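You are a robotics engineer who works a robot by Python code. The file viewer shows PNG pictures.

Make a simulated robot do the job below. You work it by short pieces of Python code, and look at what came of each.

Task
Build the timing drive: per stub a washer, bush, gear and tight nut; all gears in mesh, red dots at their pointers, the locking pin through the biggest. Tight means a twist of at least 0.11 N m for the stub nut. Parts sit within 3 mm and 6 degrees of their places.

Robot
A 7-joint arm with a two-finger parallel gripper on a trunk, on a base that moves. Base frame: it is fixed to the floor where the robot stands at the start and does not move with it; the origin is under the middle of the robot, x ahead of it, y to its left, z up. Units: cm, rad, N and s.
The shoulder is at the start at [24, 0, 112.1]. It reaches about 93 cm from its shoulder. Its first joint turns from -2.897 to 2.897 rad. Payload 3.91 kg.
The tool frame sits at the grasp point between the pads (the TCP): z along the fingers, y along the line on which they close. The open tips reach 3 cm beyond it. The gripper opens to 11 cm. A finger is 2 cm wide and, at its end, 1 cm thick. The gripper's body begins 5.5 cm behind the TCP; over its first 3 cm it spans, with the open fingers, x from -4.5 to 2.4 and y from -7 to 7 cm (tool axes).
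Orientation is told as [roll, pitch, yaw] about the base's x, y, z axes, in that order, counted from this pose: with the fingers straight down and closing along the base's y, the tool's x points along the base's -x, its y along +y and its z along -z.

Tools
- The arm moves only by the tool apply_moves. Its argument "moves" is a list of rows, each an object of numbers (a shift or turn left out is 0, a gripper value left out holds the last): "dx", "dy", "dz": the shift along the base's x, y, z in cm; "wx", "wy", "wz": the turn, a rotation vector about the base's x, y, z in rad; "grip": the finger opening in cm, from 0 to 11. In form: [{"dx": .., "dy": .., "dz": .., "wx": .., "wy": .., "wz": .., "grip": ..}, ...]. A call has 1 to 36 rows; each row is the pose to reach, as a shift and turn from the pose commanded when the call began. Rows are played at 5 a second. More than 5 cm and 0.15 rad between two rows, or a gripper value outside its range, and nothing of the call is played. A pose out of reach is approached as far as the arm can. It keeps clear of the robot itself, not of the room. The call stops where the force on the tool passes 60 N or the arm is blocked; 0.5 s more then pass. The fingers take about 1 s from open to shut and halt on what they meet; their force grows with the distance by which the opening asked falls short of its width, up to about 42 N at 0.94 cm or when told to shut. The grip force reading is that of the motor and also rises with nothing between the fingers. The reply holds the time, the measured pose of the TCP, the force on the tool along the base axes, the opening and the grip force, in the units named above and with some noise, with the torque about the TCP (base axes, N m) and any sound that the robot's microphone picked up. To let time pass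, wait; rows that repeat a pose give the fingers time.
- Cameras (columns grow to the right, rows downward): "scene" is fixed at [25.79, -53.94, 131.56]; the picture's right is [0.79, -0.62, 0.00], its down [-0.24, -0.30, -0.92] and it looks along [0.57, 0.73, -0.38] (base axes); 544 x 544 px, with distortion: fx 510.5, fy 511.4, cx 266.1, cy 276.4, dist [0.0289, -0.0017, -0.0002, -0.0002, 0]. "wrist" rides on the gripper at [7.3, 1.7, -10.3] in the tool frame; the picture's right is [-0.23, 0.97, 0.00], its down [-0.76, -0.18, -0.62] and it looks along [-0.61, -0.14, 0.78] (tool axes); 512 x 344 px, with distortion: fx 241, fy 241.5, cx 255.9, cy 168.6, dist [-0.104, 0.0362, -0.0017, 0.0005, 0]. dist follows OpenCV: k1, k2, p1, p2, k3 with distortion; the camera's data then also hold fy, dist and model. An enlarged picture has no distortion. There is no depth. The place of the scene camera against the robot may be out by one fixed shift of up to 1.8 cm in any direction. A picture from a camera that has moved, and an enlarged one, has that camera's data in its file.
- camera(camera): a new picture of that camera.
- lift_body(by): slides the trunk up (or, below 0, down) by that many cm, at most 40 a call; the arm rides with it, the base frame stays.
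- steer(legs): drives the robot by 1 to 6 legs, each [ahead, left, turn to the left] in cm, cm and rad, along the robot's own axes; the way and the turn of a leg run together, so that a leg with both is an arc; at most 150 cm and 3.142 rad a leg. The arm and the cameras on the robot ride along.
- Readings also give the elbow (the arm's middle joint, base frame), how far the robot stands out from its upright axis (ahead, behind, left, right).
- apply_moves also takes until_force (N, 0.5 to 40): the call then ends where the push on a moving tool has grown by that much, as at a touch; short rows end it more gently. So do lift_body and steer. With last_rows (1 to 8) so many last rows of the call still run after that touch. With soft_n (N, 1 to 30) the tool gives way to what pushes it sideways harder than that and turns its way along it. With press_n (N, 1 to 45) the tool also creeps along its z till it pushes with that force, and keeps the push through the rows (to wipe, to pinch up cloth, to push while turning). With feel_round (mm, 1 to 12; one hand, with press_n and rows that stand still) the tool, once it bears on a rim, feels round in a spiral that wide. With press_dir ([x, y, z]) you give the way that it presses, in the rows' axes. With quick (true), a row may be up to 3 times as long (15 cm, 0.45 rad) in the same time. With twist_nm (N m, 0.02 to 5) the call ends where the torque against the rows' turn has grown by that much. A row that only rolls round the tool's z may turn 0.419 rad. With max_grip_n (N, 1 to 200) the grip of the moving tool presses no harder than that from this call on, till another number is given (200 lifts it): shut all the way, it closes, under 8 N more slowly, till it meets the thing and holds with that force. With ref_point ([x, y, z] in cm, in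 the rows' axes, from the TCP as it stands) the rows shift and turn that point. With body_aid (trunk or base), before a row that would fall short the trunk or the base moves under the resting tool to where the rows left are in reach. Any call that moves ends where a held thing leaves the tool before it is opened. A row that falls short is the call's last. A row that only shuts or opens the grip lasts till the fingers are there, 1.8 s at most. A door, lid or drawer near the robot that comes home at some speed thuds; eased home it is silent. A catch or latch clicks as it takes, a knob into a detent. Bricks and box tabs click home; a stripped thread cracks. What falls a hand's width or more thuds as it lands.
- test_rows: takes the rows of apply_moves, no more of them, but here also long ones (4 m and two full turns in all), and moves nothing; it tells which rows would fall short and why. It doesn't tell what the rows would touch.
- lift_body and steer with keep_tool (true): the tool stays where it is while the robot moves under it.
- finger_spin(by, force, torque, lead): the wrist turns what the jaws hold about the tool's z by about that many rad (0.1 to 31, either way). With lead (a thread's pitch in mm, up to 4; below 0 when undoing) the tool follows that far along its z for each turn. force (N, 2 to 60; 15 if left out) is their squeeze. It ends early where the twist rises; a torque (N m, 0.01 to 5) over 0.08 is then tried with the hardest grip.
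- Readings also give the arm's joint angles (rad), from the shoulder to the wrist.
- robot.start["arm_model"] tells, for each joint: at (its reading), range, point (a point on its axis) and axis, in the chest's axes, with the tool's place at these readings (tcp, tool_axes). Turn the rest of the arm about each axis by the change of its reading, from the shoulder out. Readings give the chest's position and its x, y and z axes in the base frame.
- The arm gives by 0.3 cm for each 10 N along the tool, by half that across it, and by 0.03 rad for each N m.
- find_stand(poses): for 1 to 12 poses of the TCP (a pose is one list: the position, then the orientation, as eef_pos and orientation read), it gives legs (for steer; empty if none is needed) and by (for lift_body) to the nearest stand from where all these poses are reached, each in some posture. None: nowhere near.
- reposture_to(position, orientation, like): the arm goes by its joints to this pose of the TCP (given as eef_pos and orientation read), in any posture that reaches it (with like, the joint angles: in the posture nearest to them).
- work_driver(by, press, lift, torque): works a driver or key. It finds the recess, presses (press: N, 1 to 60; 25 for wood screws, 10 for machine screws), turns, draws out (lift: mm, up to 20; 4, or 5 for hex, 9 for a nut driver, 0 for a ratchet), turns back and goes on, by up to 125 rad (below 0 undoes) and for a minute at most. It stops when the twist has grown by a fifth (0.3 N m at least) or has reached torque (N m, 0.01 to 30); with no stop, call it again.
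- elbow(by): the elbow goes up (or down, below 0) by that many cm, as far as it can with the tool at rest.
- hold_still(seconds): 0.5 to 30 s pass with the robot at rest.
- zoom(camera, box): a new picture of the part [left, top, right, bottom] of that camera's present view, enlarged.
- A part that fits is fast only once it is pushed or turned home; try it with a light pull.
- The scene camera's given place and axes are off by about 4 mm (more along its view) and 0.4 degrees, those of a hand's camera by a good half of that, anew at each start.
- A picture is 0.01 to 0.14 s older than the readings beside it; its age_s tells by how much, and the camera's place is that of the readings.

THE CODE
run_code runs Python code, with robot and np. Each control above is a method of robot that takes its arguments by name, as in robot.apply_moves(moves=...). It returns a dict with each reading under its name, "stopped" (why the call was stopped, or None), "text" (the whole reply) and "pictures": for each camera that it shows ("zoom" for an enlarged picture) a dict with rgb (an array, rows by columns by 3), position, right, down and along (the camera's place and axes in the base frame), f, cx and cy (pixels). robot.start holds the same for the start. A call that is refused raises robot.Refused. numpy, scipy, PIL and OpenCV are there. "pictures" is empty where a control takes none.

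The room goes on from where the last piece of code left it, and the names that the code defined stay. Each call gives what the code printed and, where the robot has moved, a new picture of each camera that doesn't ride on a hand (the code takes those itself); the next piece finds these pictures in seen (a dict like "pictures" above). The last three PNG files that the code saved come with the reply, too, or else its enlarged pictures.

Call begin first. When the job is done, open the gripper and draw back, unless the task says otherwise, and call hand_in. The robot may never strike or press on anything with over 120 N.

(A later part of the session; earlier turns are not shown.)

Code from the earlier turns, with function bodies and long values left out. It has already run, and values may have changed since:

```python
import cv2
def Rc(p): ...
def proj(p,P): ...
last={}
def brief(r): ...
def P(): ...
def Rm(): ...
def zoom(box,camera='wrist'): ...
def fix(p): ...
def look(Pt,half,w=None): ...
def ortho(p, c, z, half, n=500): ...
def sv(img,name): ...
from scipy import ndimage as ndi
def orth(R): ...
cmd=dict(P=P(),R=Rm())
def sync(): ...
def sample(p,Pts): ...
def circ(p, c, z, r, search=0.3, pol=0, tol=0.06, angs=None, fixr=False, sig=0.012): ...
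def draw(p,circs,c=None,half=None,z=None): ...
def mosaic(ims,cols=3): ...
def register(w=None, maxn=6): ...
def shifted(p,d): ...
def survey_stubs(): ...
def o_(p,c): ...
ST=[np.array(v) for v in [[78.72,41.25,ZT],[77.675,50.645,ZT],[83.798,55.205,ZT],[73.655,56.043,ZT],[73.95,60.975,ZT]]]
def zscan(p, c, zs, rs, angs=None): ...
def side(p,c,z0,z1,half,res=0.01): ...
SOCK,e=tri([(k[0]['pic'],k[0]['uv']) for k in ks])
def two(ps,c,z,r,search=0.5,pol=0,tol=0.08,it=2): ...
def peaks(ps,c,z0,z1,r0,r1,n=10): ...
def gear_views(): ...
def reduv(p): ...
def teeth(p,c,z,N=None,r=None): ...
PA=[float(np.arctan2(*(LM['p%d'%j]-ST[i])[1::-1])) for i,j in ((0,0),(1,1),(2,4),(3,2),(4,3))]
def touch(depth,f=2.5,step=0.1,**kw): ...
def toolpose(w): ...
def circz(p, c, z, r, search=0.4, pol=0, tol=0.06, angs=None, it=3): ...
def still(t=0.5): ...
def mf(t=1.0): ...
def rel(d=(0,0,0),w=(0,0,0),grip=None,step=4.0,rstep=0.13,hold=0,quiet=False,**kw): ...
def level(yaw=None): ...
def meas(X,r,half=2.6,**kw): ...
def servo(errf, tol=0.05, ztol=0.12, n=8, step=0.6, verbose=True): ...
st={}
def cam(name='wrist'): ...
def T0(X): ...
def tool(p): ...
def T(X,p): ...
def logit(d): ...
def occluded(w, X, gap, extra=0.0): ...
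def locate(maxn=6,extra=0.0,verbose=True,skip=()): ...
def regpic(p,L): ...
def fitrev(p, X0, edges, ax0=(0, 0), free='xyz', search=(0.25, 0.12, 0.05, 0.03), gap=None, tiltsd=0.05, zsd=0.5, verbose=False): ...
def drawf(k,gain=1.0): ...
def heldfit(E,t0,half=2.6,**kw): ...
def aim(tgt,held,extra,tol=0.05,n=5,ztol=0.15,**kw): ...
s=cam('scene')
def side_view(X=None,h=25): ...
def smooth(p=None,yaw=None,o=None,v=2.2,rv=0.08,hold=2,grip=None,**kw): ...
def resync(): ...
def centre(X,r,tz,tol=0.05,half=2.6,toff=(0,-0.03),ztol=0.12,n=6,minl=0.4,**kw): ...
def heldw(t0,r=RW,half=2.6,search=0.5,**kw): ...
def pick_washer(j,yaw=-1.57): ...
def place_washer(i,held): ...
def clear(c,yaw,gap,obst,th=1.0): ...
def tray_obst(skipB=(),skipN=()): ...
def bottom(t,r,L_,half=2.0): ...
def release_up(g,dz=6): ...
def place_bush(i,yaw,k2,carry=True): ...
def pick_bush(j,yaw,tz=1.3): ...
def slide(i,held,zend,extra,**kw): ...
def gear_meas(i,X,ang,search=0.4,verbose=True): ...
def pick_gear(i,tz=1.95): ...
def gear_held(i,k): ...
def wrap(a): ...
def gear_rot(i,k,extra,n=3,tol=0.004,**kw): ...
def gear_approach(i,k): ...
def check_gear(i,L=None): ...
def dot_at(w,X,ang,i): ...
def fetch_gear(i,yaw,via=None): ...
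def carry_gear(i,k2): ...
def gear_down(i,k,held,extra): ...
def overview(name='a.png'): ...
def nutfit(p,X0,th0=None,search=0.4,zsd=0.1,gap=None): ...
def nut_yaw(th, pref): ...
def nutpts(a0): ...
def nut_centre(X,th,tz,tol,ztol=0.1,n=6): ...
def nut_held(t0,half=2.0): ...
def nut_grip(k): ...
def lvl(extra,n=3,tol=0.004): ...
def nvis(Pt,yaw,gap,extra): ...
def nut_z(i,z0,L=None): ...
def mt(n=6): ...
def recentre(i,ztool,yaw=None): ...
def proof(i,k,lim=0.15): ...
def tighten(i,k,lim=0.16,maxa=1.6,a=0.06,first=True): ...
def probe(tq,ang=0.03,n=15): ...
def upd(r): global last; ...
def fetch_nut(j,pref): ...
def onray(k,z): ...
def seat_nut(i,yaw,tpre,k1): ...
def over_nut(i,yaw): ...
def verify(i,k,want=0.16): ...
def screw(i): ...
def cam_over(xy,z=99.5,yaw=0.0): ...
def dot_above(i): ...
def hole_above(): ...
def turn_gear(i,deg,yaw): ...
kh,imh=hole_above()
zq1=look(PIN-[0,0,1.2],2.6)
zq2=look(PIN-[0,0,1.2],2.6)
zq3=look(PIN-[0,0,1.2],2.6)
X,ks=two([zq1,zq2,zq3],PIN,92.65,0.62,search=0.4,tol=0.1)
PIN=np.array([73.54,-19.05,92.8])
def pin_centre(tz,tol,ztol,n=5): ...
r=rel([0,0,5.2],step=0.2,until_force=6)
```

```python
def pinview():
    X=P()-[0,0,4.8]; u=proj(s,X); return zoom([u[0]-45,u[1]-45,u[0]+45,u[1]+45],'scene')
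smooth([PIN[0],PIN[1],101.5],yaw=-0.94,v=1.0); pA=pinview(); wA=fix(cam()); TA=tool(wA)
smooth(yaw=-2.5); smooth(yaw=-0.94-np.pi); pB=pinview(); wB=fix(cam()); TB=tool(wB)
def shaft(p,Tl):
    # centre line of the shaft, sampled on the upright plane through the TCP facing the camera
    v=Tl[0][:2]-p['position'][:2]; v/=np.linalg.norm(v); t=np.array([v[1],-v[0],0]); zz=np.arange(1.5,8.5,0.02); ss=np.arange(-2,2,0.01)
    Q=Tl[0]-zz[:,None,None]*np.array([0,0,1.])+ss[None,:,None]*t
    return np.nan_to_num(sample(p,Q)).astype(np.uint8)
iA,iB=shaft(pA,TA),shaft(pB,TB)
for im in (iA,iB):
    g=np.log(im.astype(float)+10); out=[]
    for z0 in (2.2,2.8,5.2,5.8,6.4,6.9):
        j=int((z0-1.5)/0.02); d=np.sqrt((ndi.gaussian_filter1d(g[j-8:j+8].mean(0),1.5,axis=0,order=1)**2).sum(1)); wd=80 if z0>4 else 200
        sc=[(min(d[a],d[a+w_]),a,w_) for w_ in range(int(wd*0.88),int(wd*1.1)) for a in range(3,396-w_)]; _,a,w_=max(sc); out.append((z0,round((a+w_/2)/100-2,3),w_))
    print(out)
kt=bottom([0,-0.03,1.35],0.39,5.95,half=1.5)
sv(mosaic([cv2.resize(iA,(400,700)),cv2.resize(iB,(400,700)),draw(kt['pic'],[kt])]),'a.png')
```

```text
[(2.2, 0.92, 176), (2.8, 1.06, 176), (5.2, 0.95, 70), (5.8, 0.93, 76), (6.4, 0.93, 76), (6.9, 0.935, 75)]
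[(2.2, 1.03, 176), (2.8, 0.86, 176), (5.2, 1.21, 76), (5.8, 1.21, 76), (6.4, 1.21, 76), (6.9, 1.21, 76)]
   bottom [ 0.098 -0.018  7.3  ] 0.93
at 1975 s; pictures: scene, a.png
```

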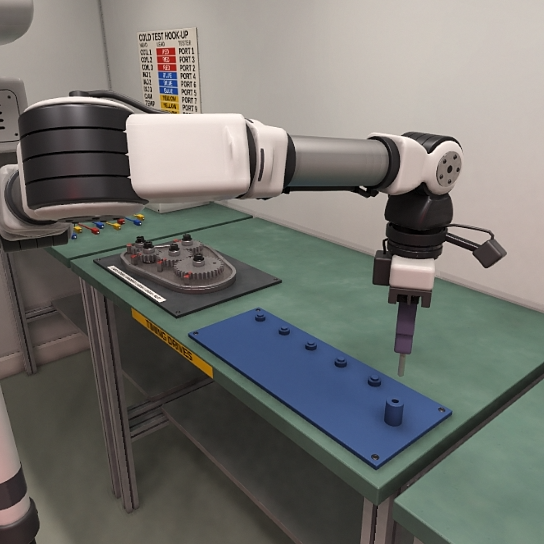

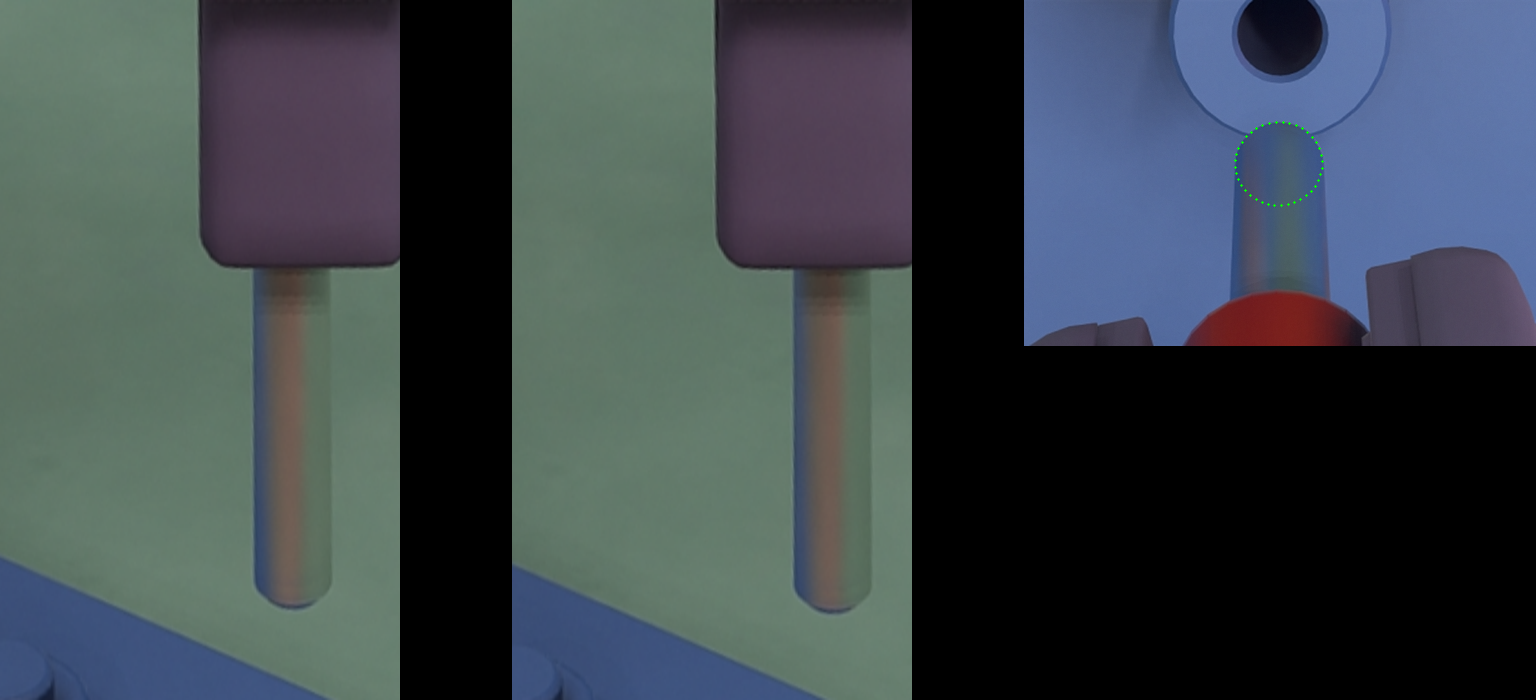

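```python
smooth([cmd['P'][0],cmd['P'][1],102.5],v=1.0)
smooth([79,12,102.5],yaw=-3.8,v=1.3); smooth([SOCK[0],SOCK[1],102.5],yaw=-3.5,v=1.3); print(last['joint angles'])
kt2=bottom([0.1,-0.02,1.35],0.39,5.95,half=1.5); sv(draw(kt2['pic'],[kt2]),'c.png'); assert np.linalg.norm(kt2['t']-kt['t'])<0.06
held=np.array([0.105,-0.022,7.35])
smooth([SOCK[0],SOCK[1],91.9+held[2]],v=0.8); lvl(1.0)
L=locate(extra=1.0); z=regpic(look(np.r_[SOCK[:2],90.26],1.6,L['w']),L); k=circ(z,[82.04,39.9],90.26,0.425,search=0.15,pol=1,tol=0.04); print('hole',k['c'],k['r'],k['inl'])
H=np.array([82.05,39.89])
aim(np.r_[H,90.6],held,1.0,tol=0.03,n=6,ztol=0.12)
sv(mosaic([draw(z,[k]),look(np.r_[H,90.4],1.4)['rgb'],side_view(np.r_[H,91],14)]),'a.png')
```

```text
[0.604, 1.904, -1.538, 1.965, -1.25, 1.471, 1.703]
   bottom [ 0.097 -0.021  7.3  ] 1.0
   tilt [-0.003  0.   ] 6 1.2
   loc ['s3', 's2', 'p0', 's1', 's0', 'p4'] shift [-0.002 -0.066  0.108] rot [0.823 0.719 0.714] maxres 1.2
hole [82.001 39.926 90.26 ] 0.42638109228499116 0.35
   err [-0.202  0.127 -1.378]
   err [-0.012 -0.022 -0.015]
at 1989 s; pictures: scene, c.png, a.png
```

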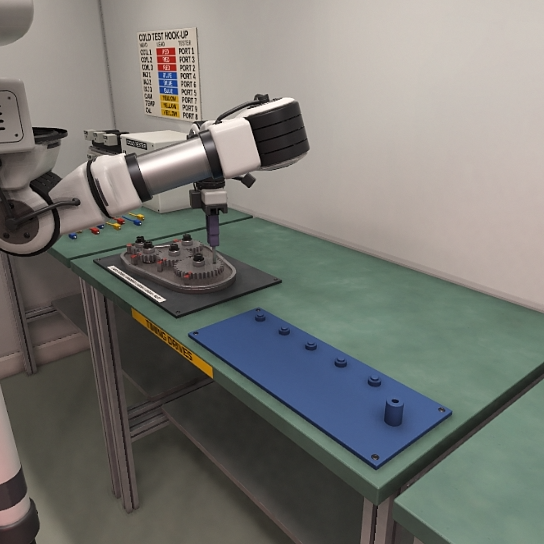

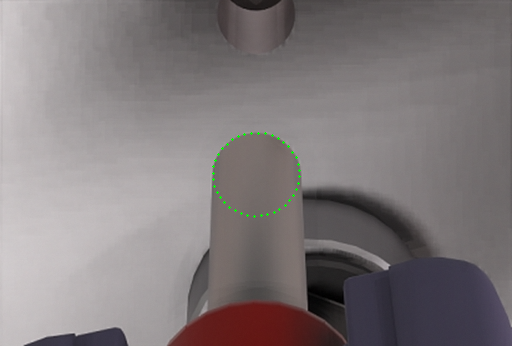

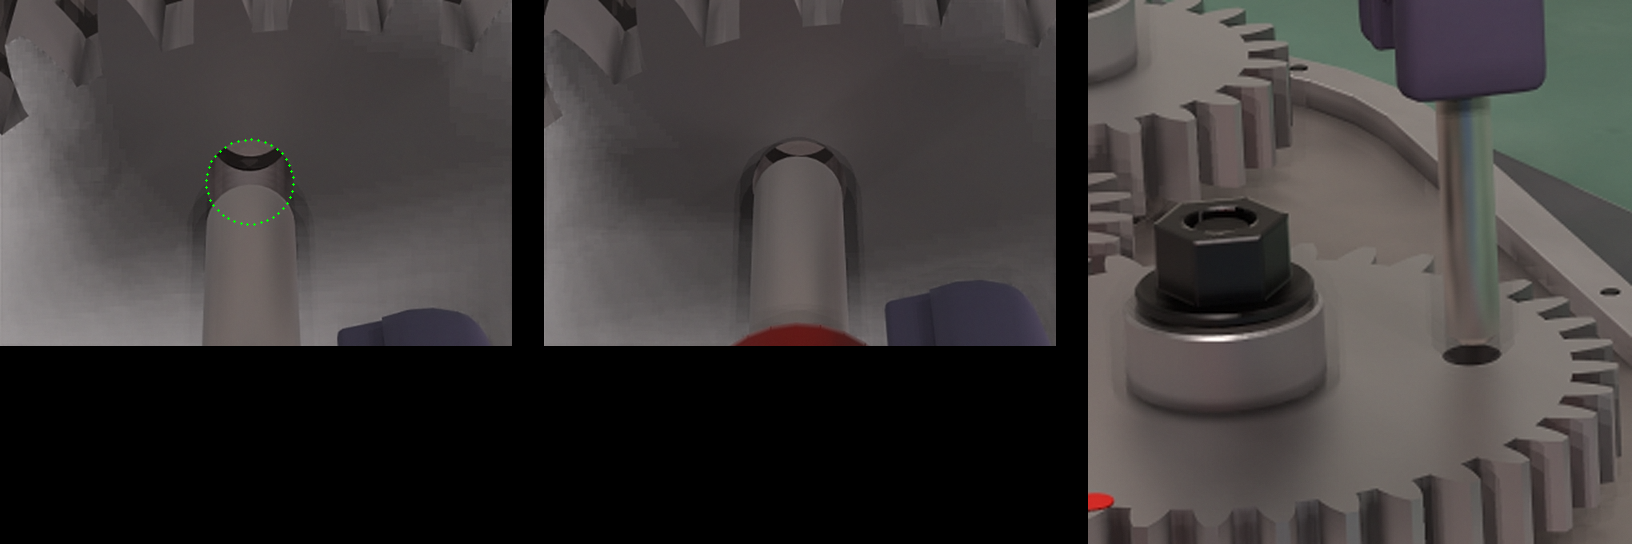

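```python
f0=mf()
def tipnow():
    L=locate(extra=1.0,verbose=False); X=L['P']+L['R']@held; print('   tip',X-np.r_[SOCK[:2],0],'F',mf()-f0,'n',L['n']); return X
r=rel([0,0,-1.4],step=0.08,until_force=4); X=tipnow()
if not r['stopped']:
    rel(np.r_[0.6*(SOCK[:2]-X[:2])*0.7,0],hold=1)
    r=rel([0,0,-3.0],step=0.09,until_force=5); X=tipnow()
sv(mosaic([look(P()-[0,0,3],2.4)['rgb'],side_view(np.r_[H,91],16)],2),'a.png')
```

```text
tip [-0.038  0.042 89.281] F [0.19 0.32 0.16] n 5
STOPPED stopped in row 31: the force on the tool changed by as much as was asked; the commanded pose now lies on the r
   tip [-0.049  0.019 86.802] F [0.15 0.01 0.18] n 4
at 2004 s; pictures: scene, a.png
```

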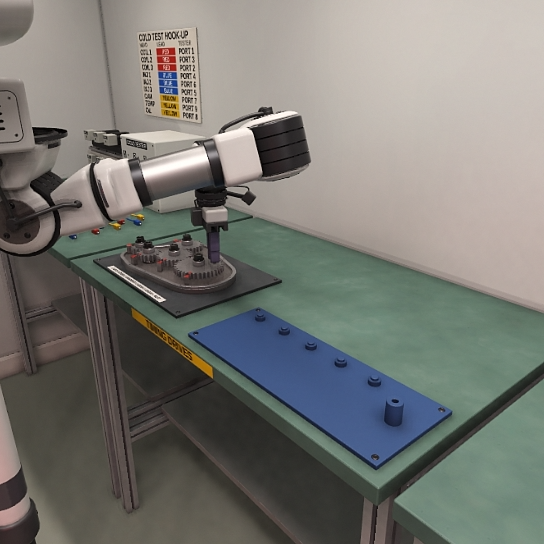

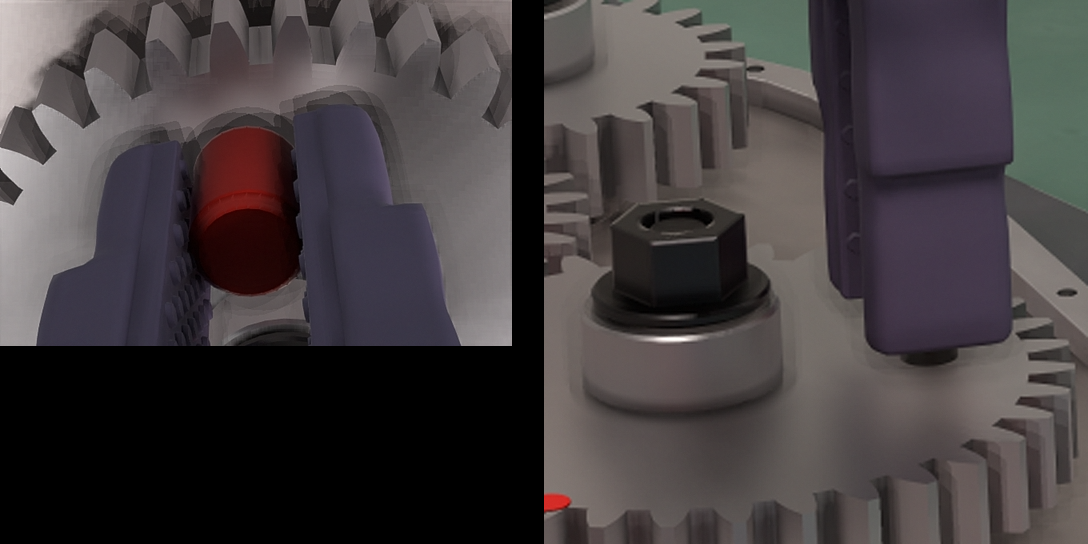

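```python
r=rel([0,0,-0.6],step=0.05,until_force=8); X=tipnow()
release_up(2.6,7)
im=side_view(np.r_[H,91],16)
smooth([80,45,102],yaw=-1.8,v=1.5)
ims=[dot_above(i) for i in (0,1,2,3,4)]
sv(mosaic(ims+[cv2.resize(np.asarray(im),(340,340))]),'b.png')
smooth([80,51,108],o=[0,0.35,0],grip=11,v=2); L=locate(verbose=False); z=regpic(fix(zoom([135,0,415,188])),L); sv(ortho(z,[78,51],90.25,16,1000),'a.png')
```

```text
STOPPED stopped in row 9: the force on the tool changed by as much as was asked; the commanded pose now lies on the ro
   tip [-0.058  0.021 86.798] F [0.16 0.45 0.14] n 4
gear 0 dot off deg -0.8 dr -0.012 area 0.27 landmarks 4
gear 1 dot off deg -0.06 dr -0.031 area 0.27 landmarks 6
gear 2 dot off deg -1.68 dr 0.027 area 0.27 landmarks 6
gear 3 dot off deg -2.01 dr 0.013 area 0.27 landmarks 6
gear 4 dot off deg -2.88 dr 0.001 area 0.27 landmarks 6
at 2029 s; pictures: scene, b.png, a.png
```

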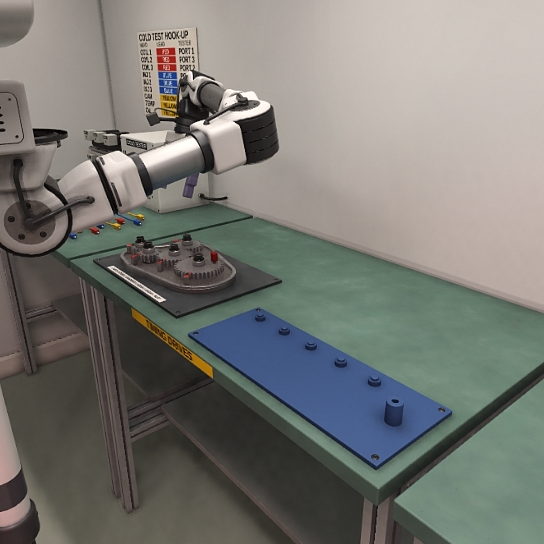

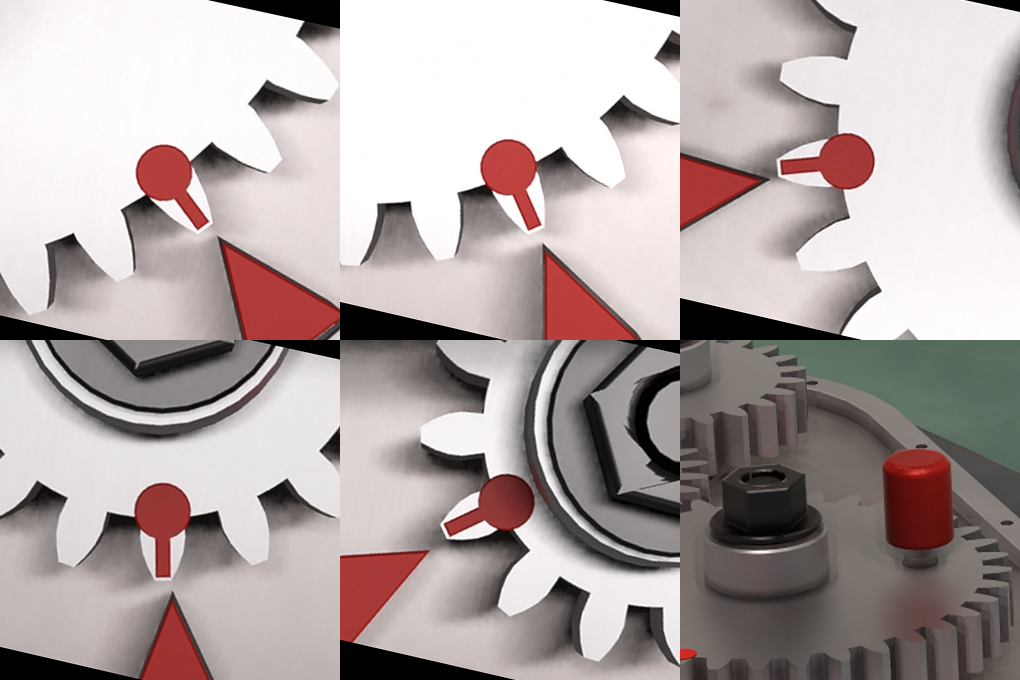

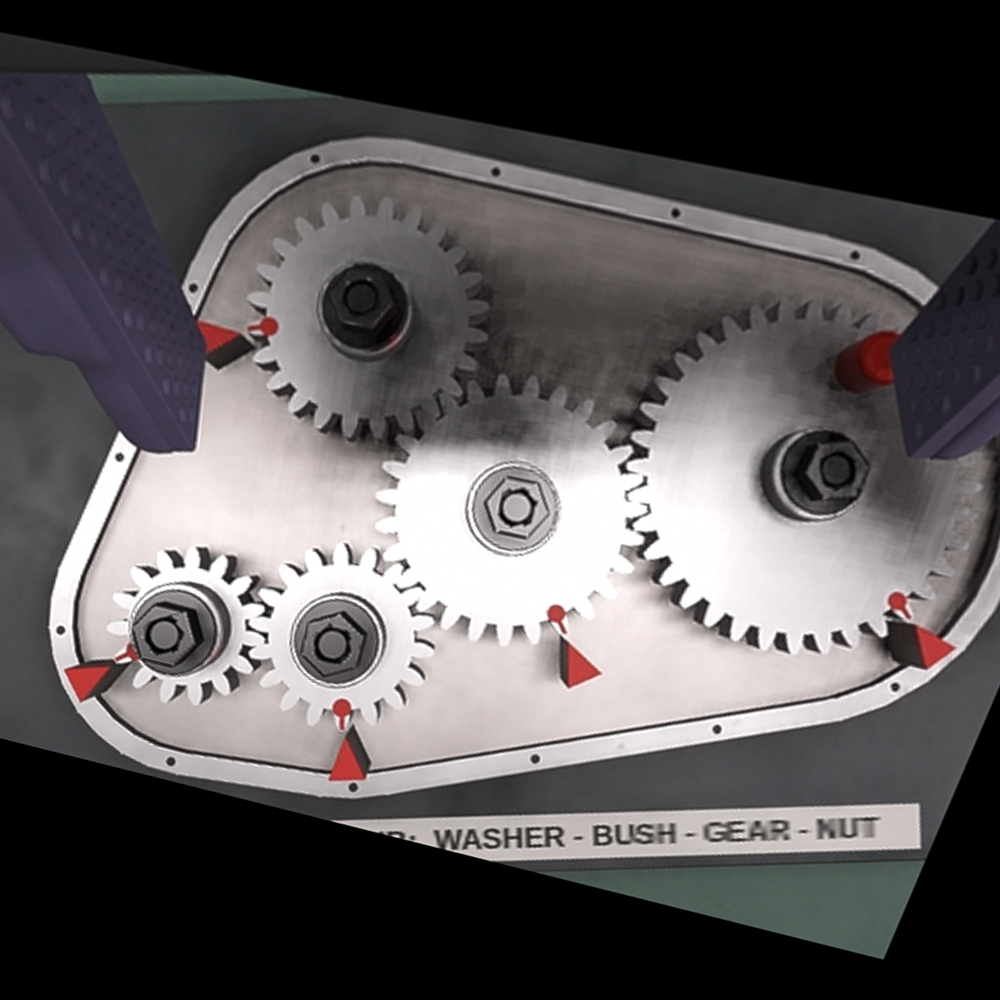

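```python
ims=[]
for i,y in ((0,-1.1),(1,-1.1),(2,-1.4),(3,-0.8),(4,-0.8)):
    smooth([ST[i][0],ST[i][1],99.5],o=[0,0,y],grip=5,v=1.8); smooth([ST[i][0],ST[i][1],97.5],v=1.0); k=nut_z(i,92.95); ims.append(drawf(k,1.5)); smooth([ST[i][0],ST[i][1],99.5],v=1.0)
sv(mosaic(ims),'b.png')
smooth([76,45,114],yaw=-0.3,grip=11,v=2)
r=upd(robot.steer(legs=[[-17,0,0]])); brief(r); still(2)
sv(zoom([105,210,255,310],'scene')['rgb'],'a.png')
```

```text
nut 0 top z 92.95 hex 5.0 inl 0.86 tool z 97.62
   nut 1 top z 92.959 hex -10.3 inl 0.82 tool z 97.56
   nut 2 top z 93.034 hex -10.2 inl 0.82 tool z 97.62
   nut 3 top z 92.986 hex 15.8 inl 0.74 tool z 97.51
   nut 4 top z 92.967 hex -12.2 inl 0.71 tool z 97.57
t 2054.9 pos [59.13, 44.99, 113.98] ori [0.003, 0.002, -0.304] F [0.2, 0.1, -0.1] T [0.01, -0.05, 0.01] gap 10.99 gf 0.0 stop None
at 2057 s; pictures: scene, b.png, a.png
```

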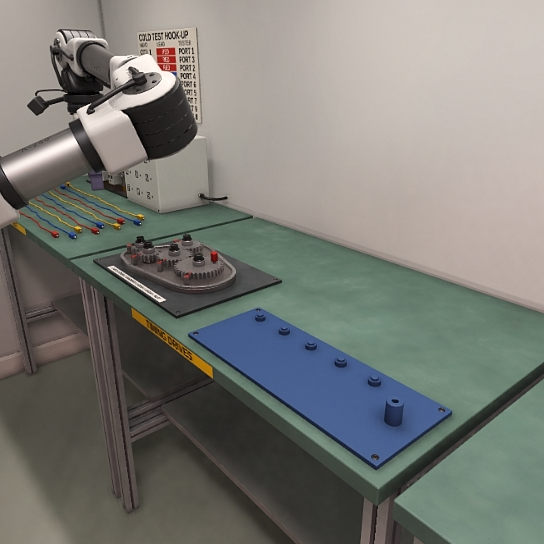

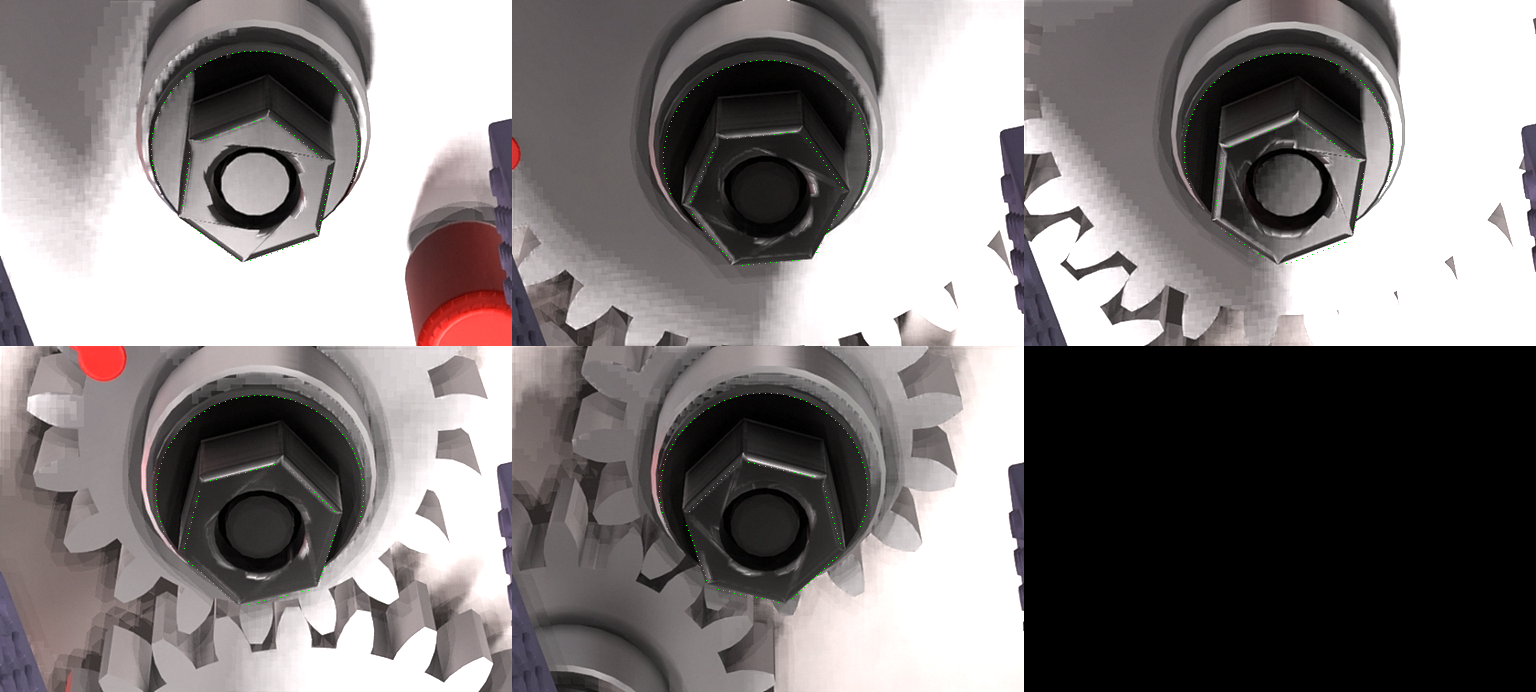

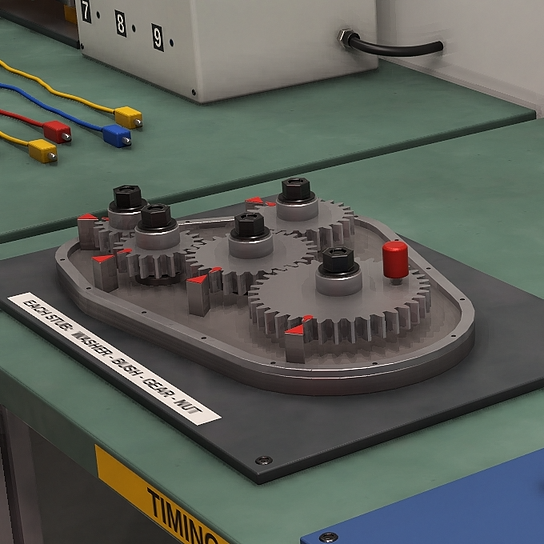

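Request:
hand_in()

```text
Handed in.
```

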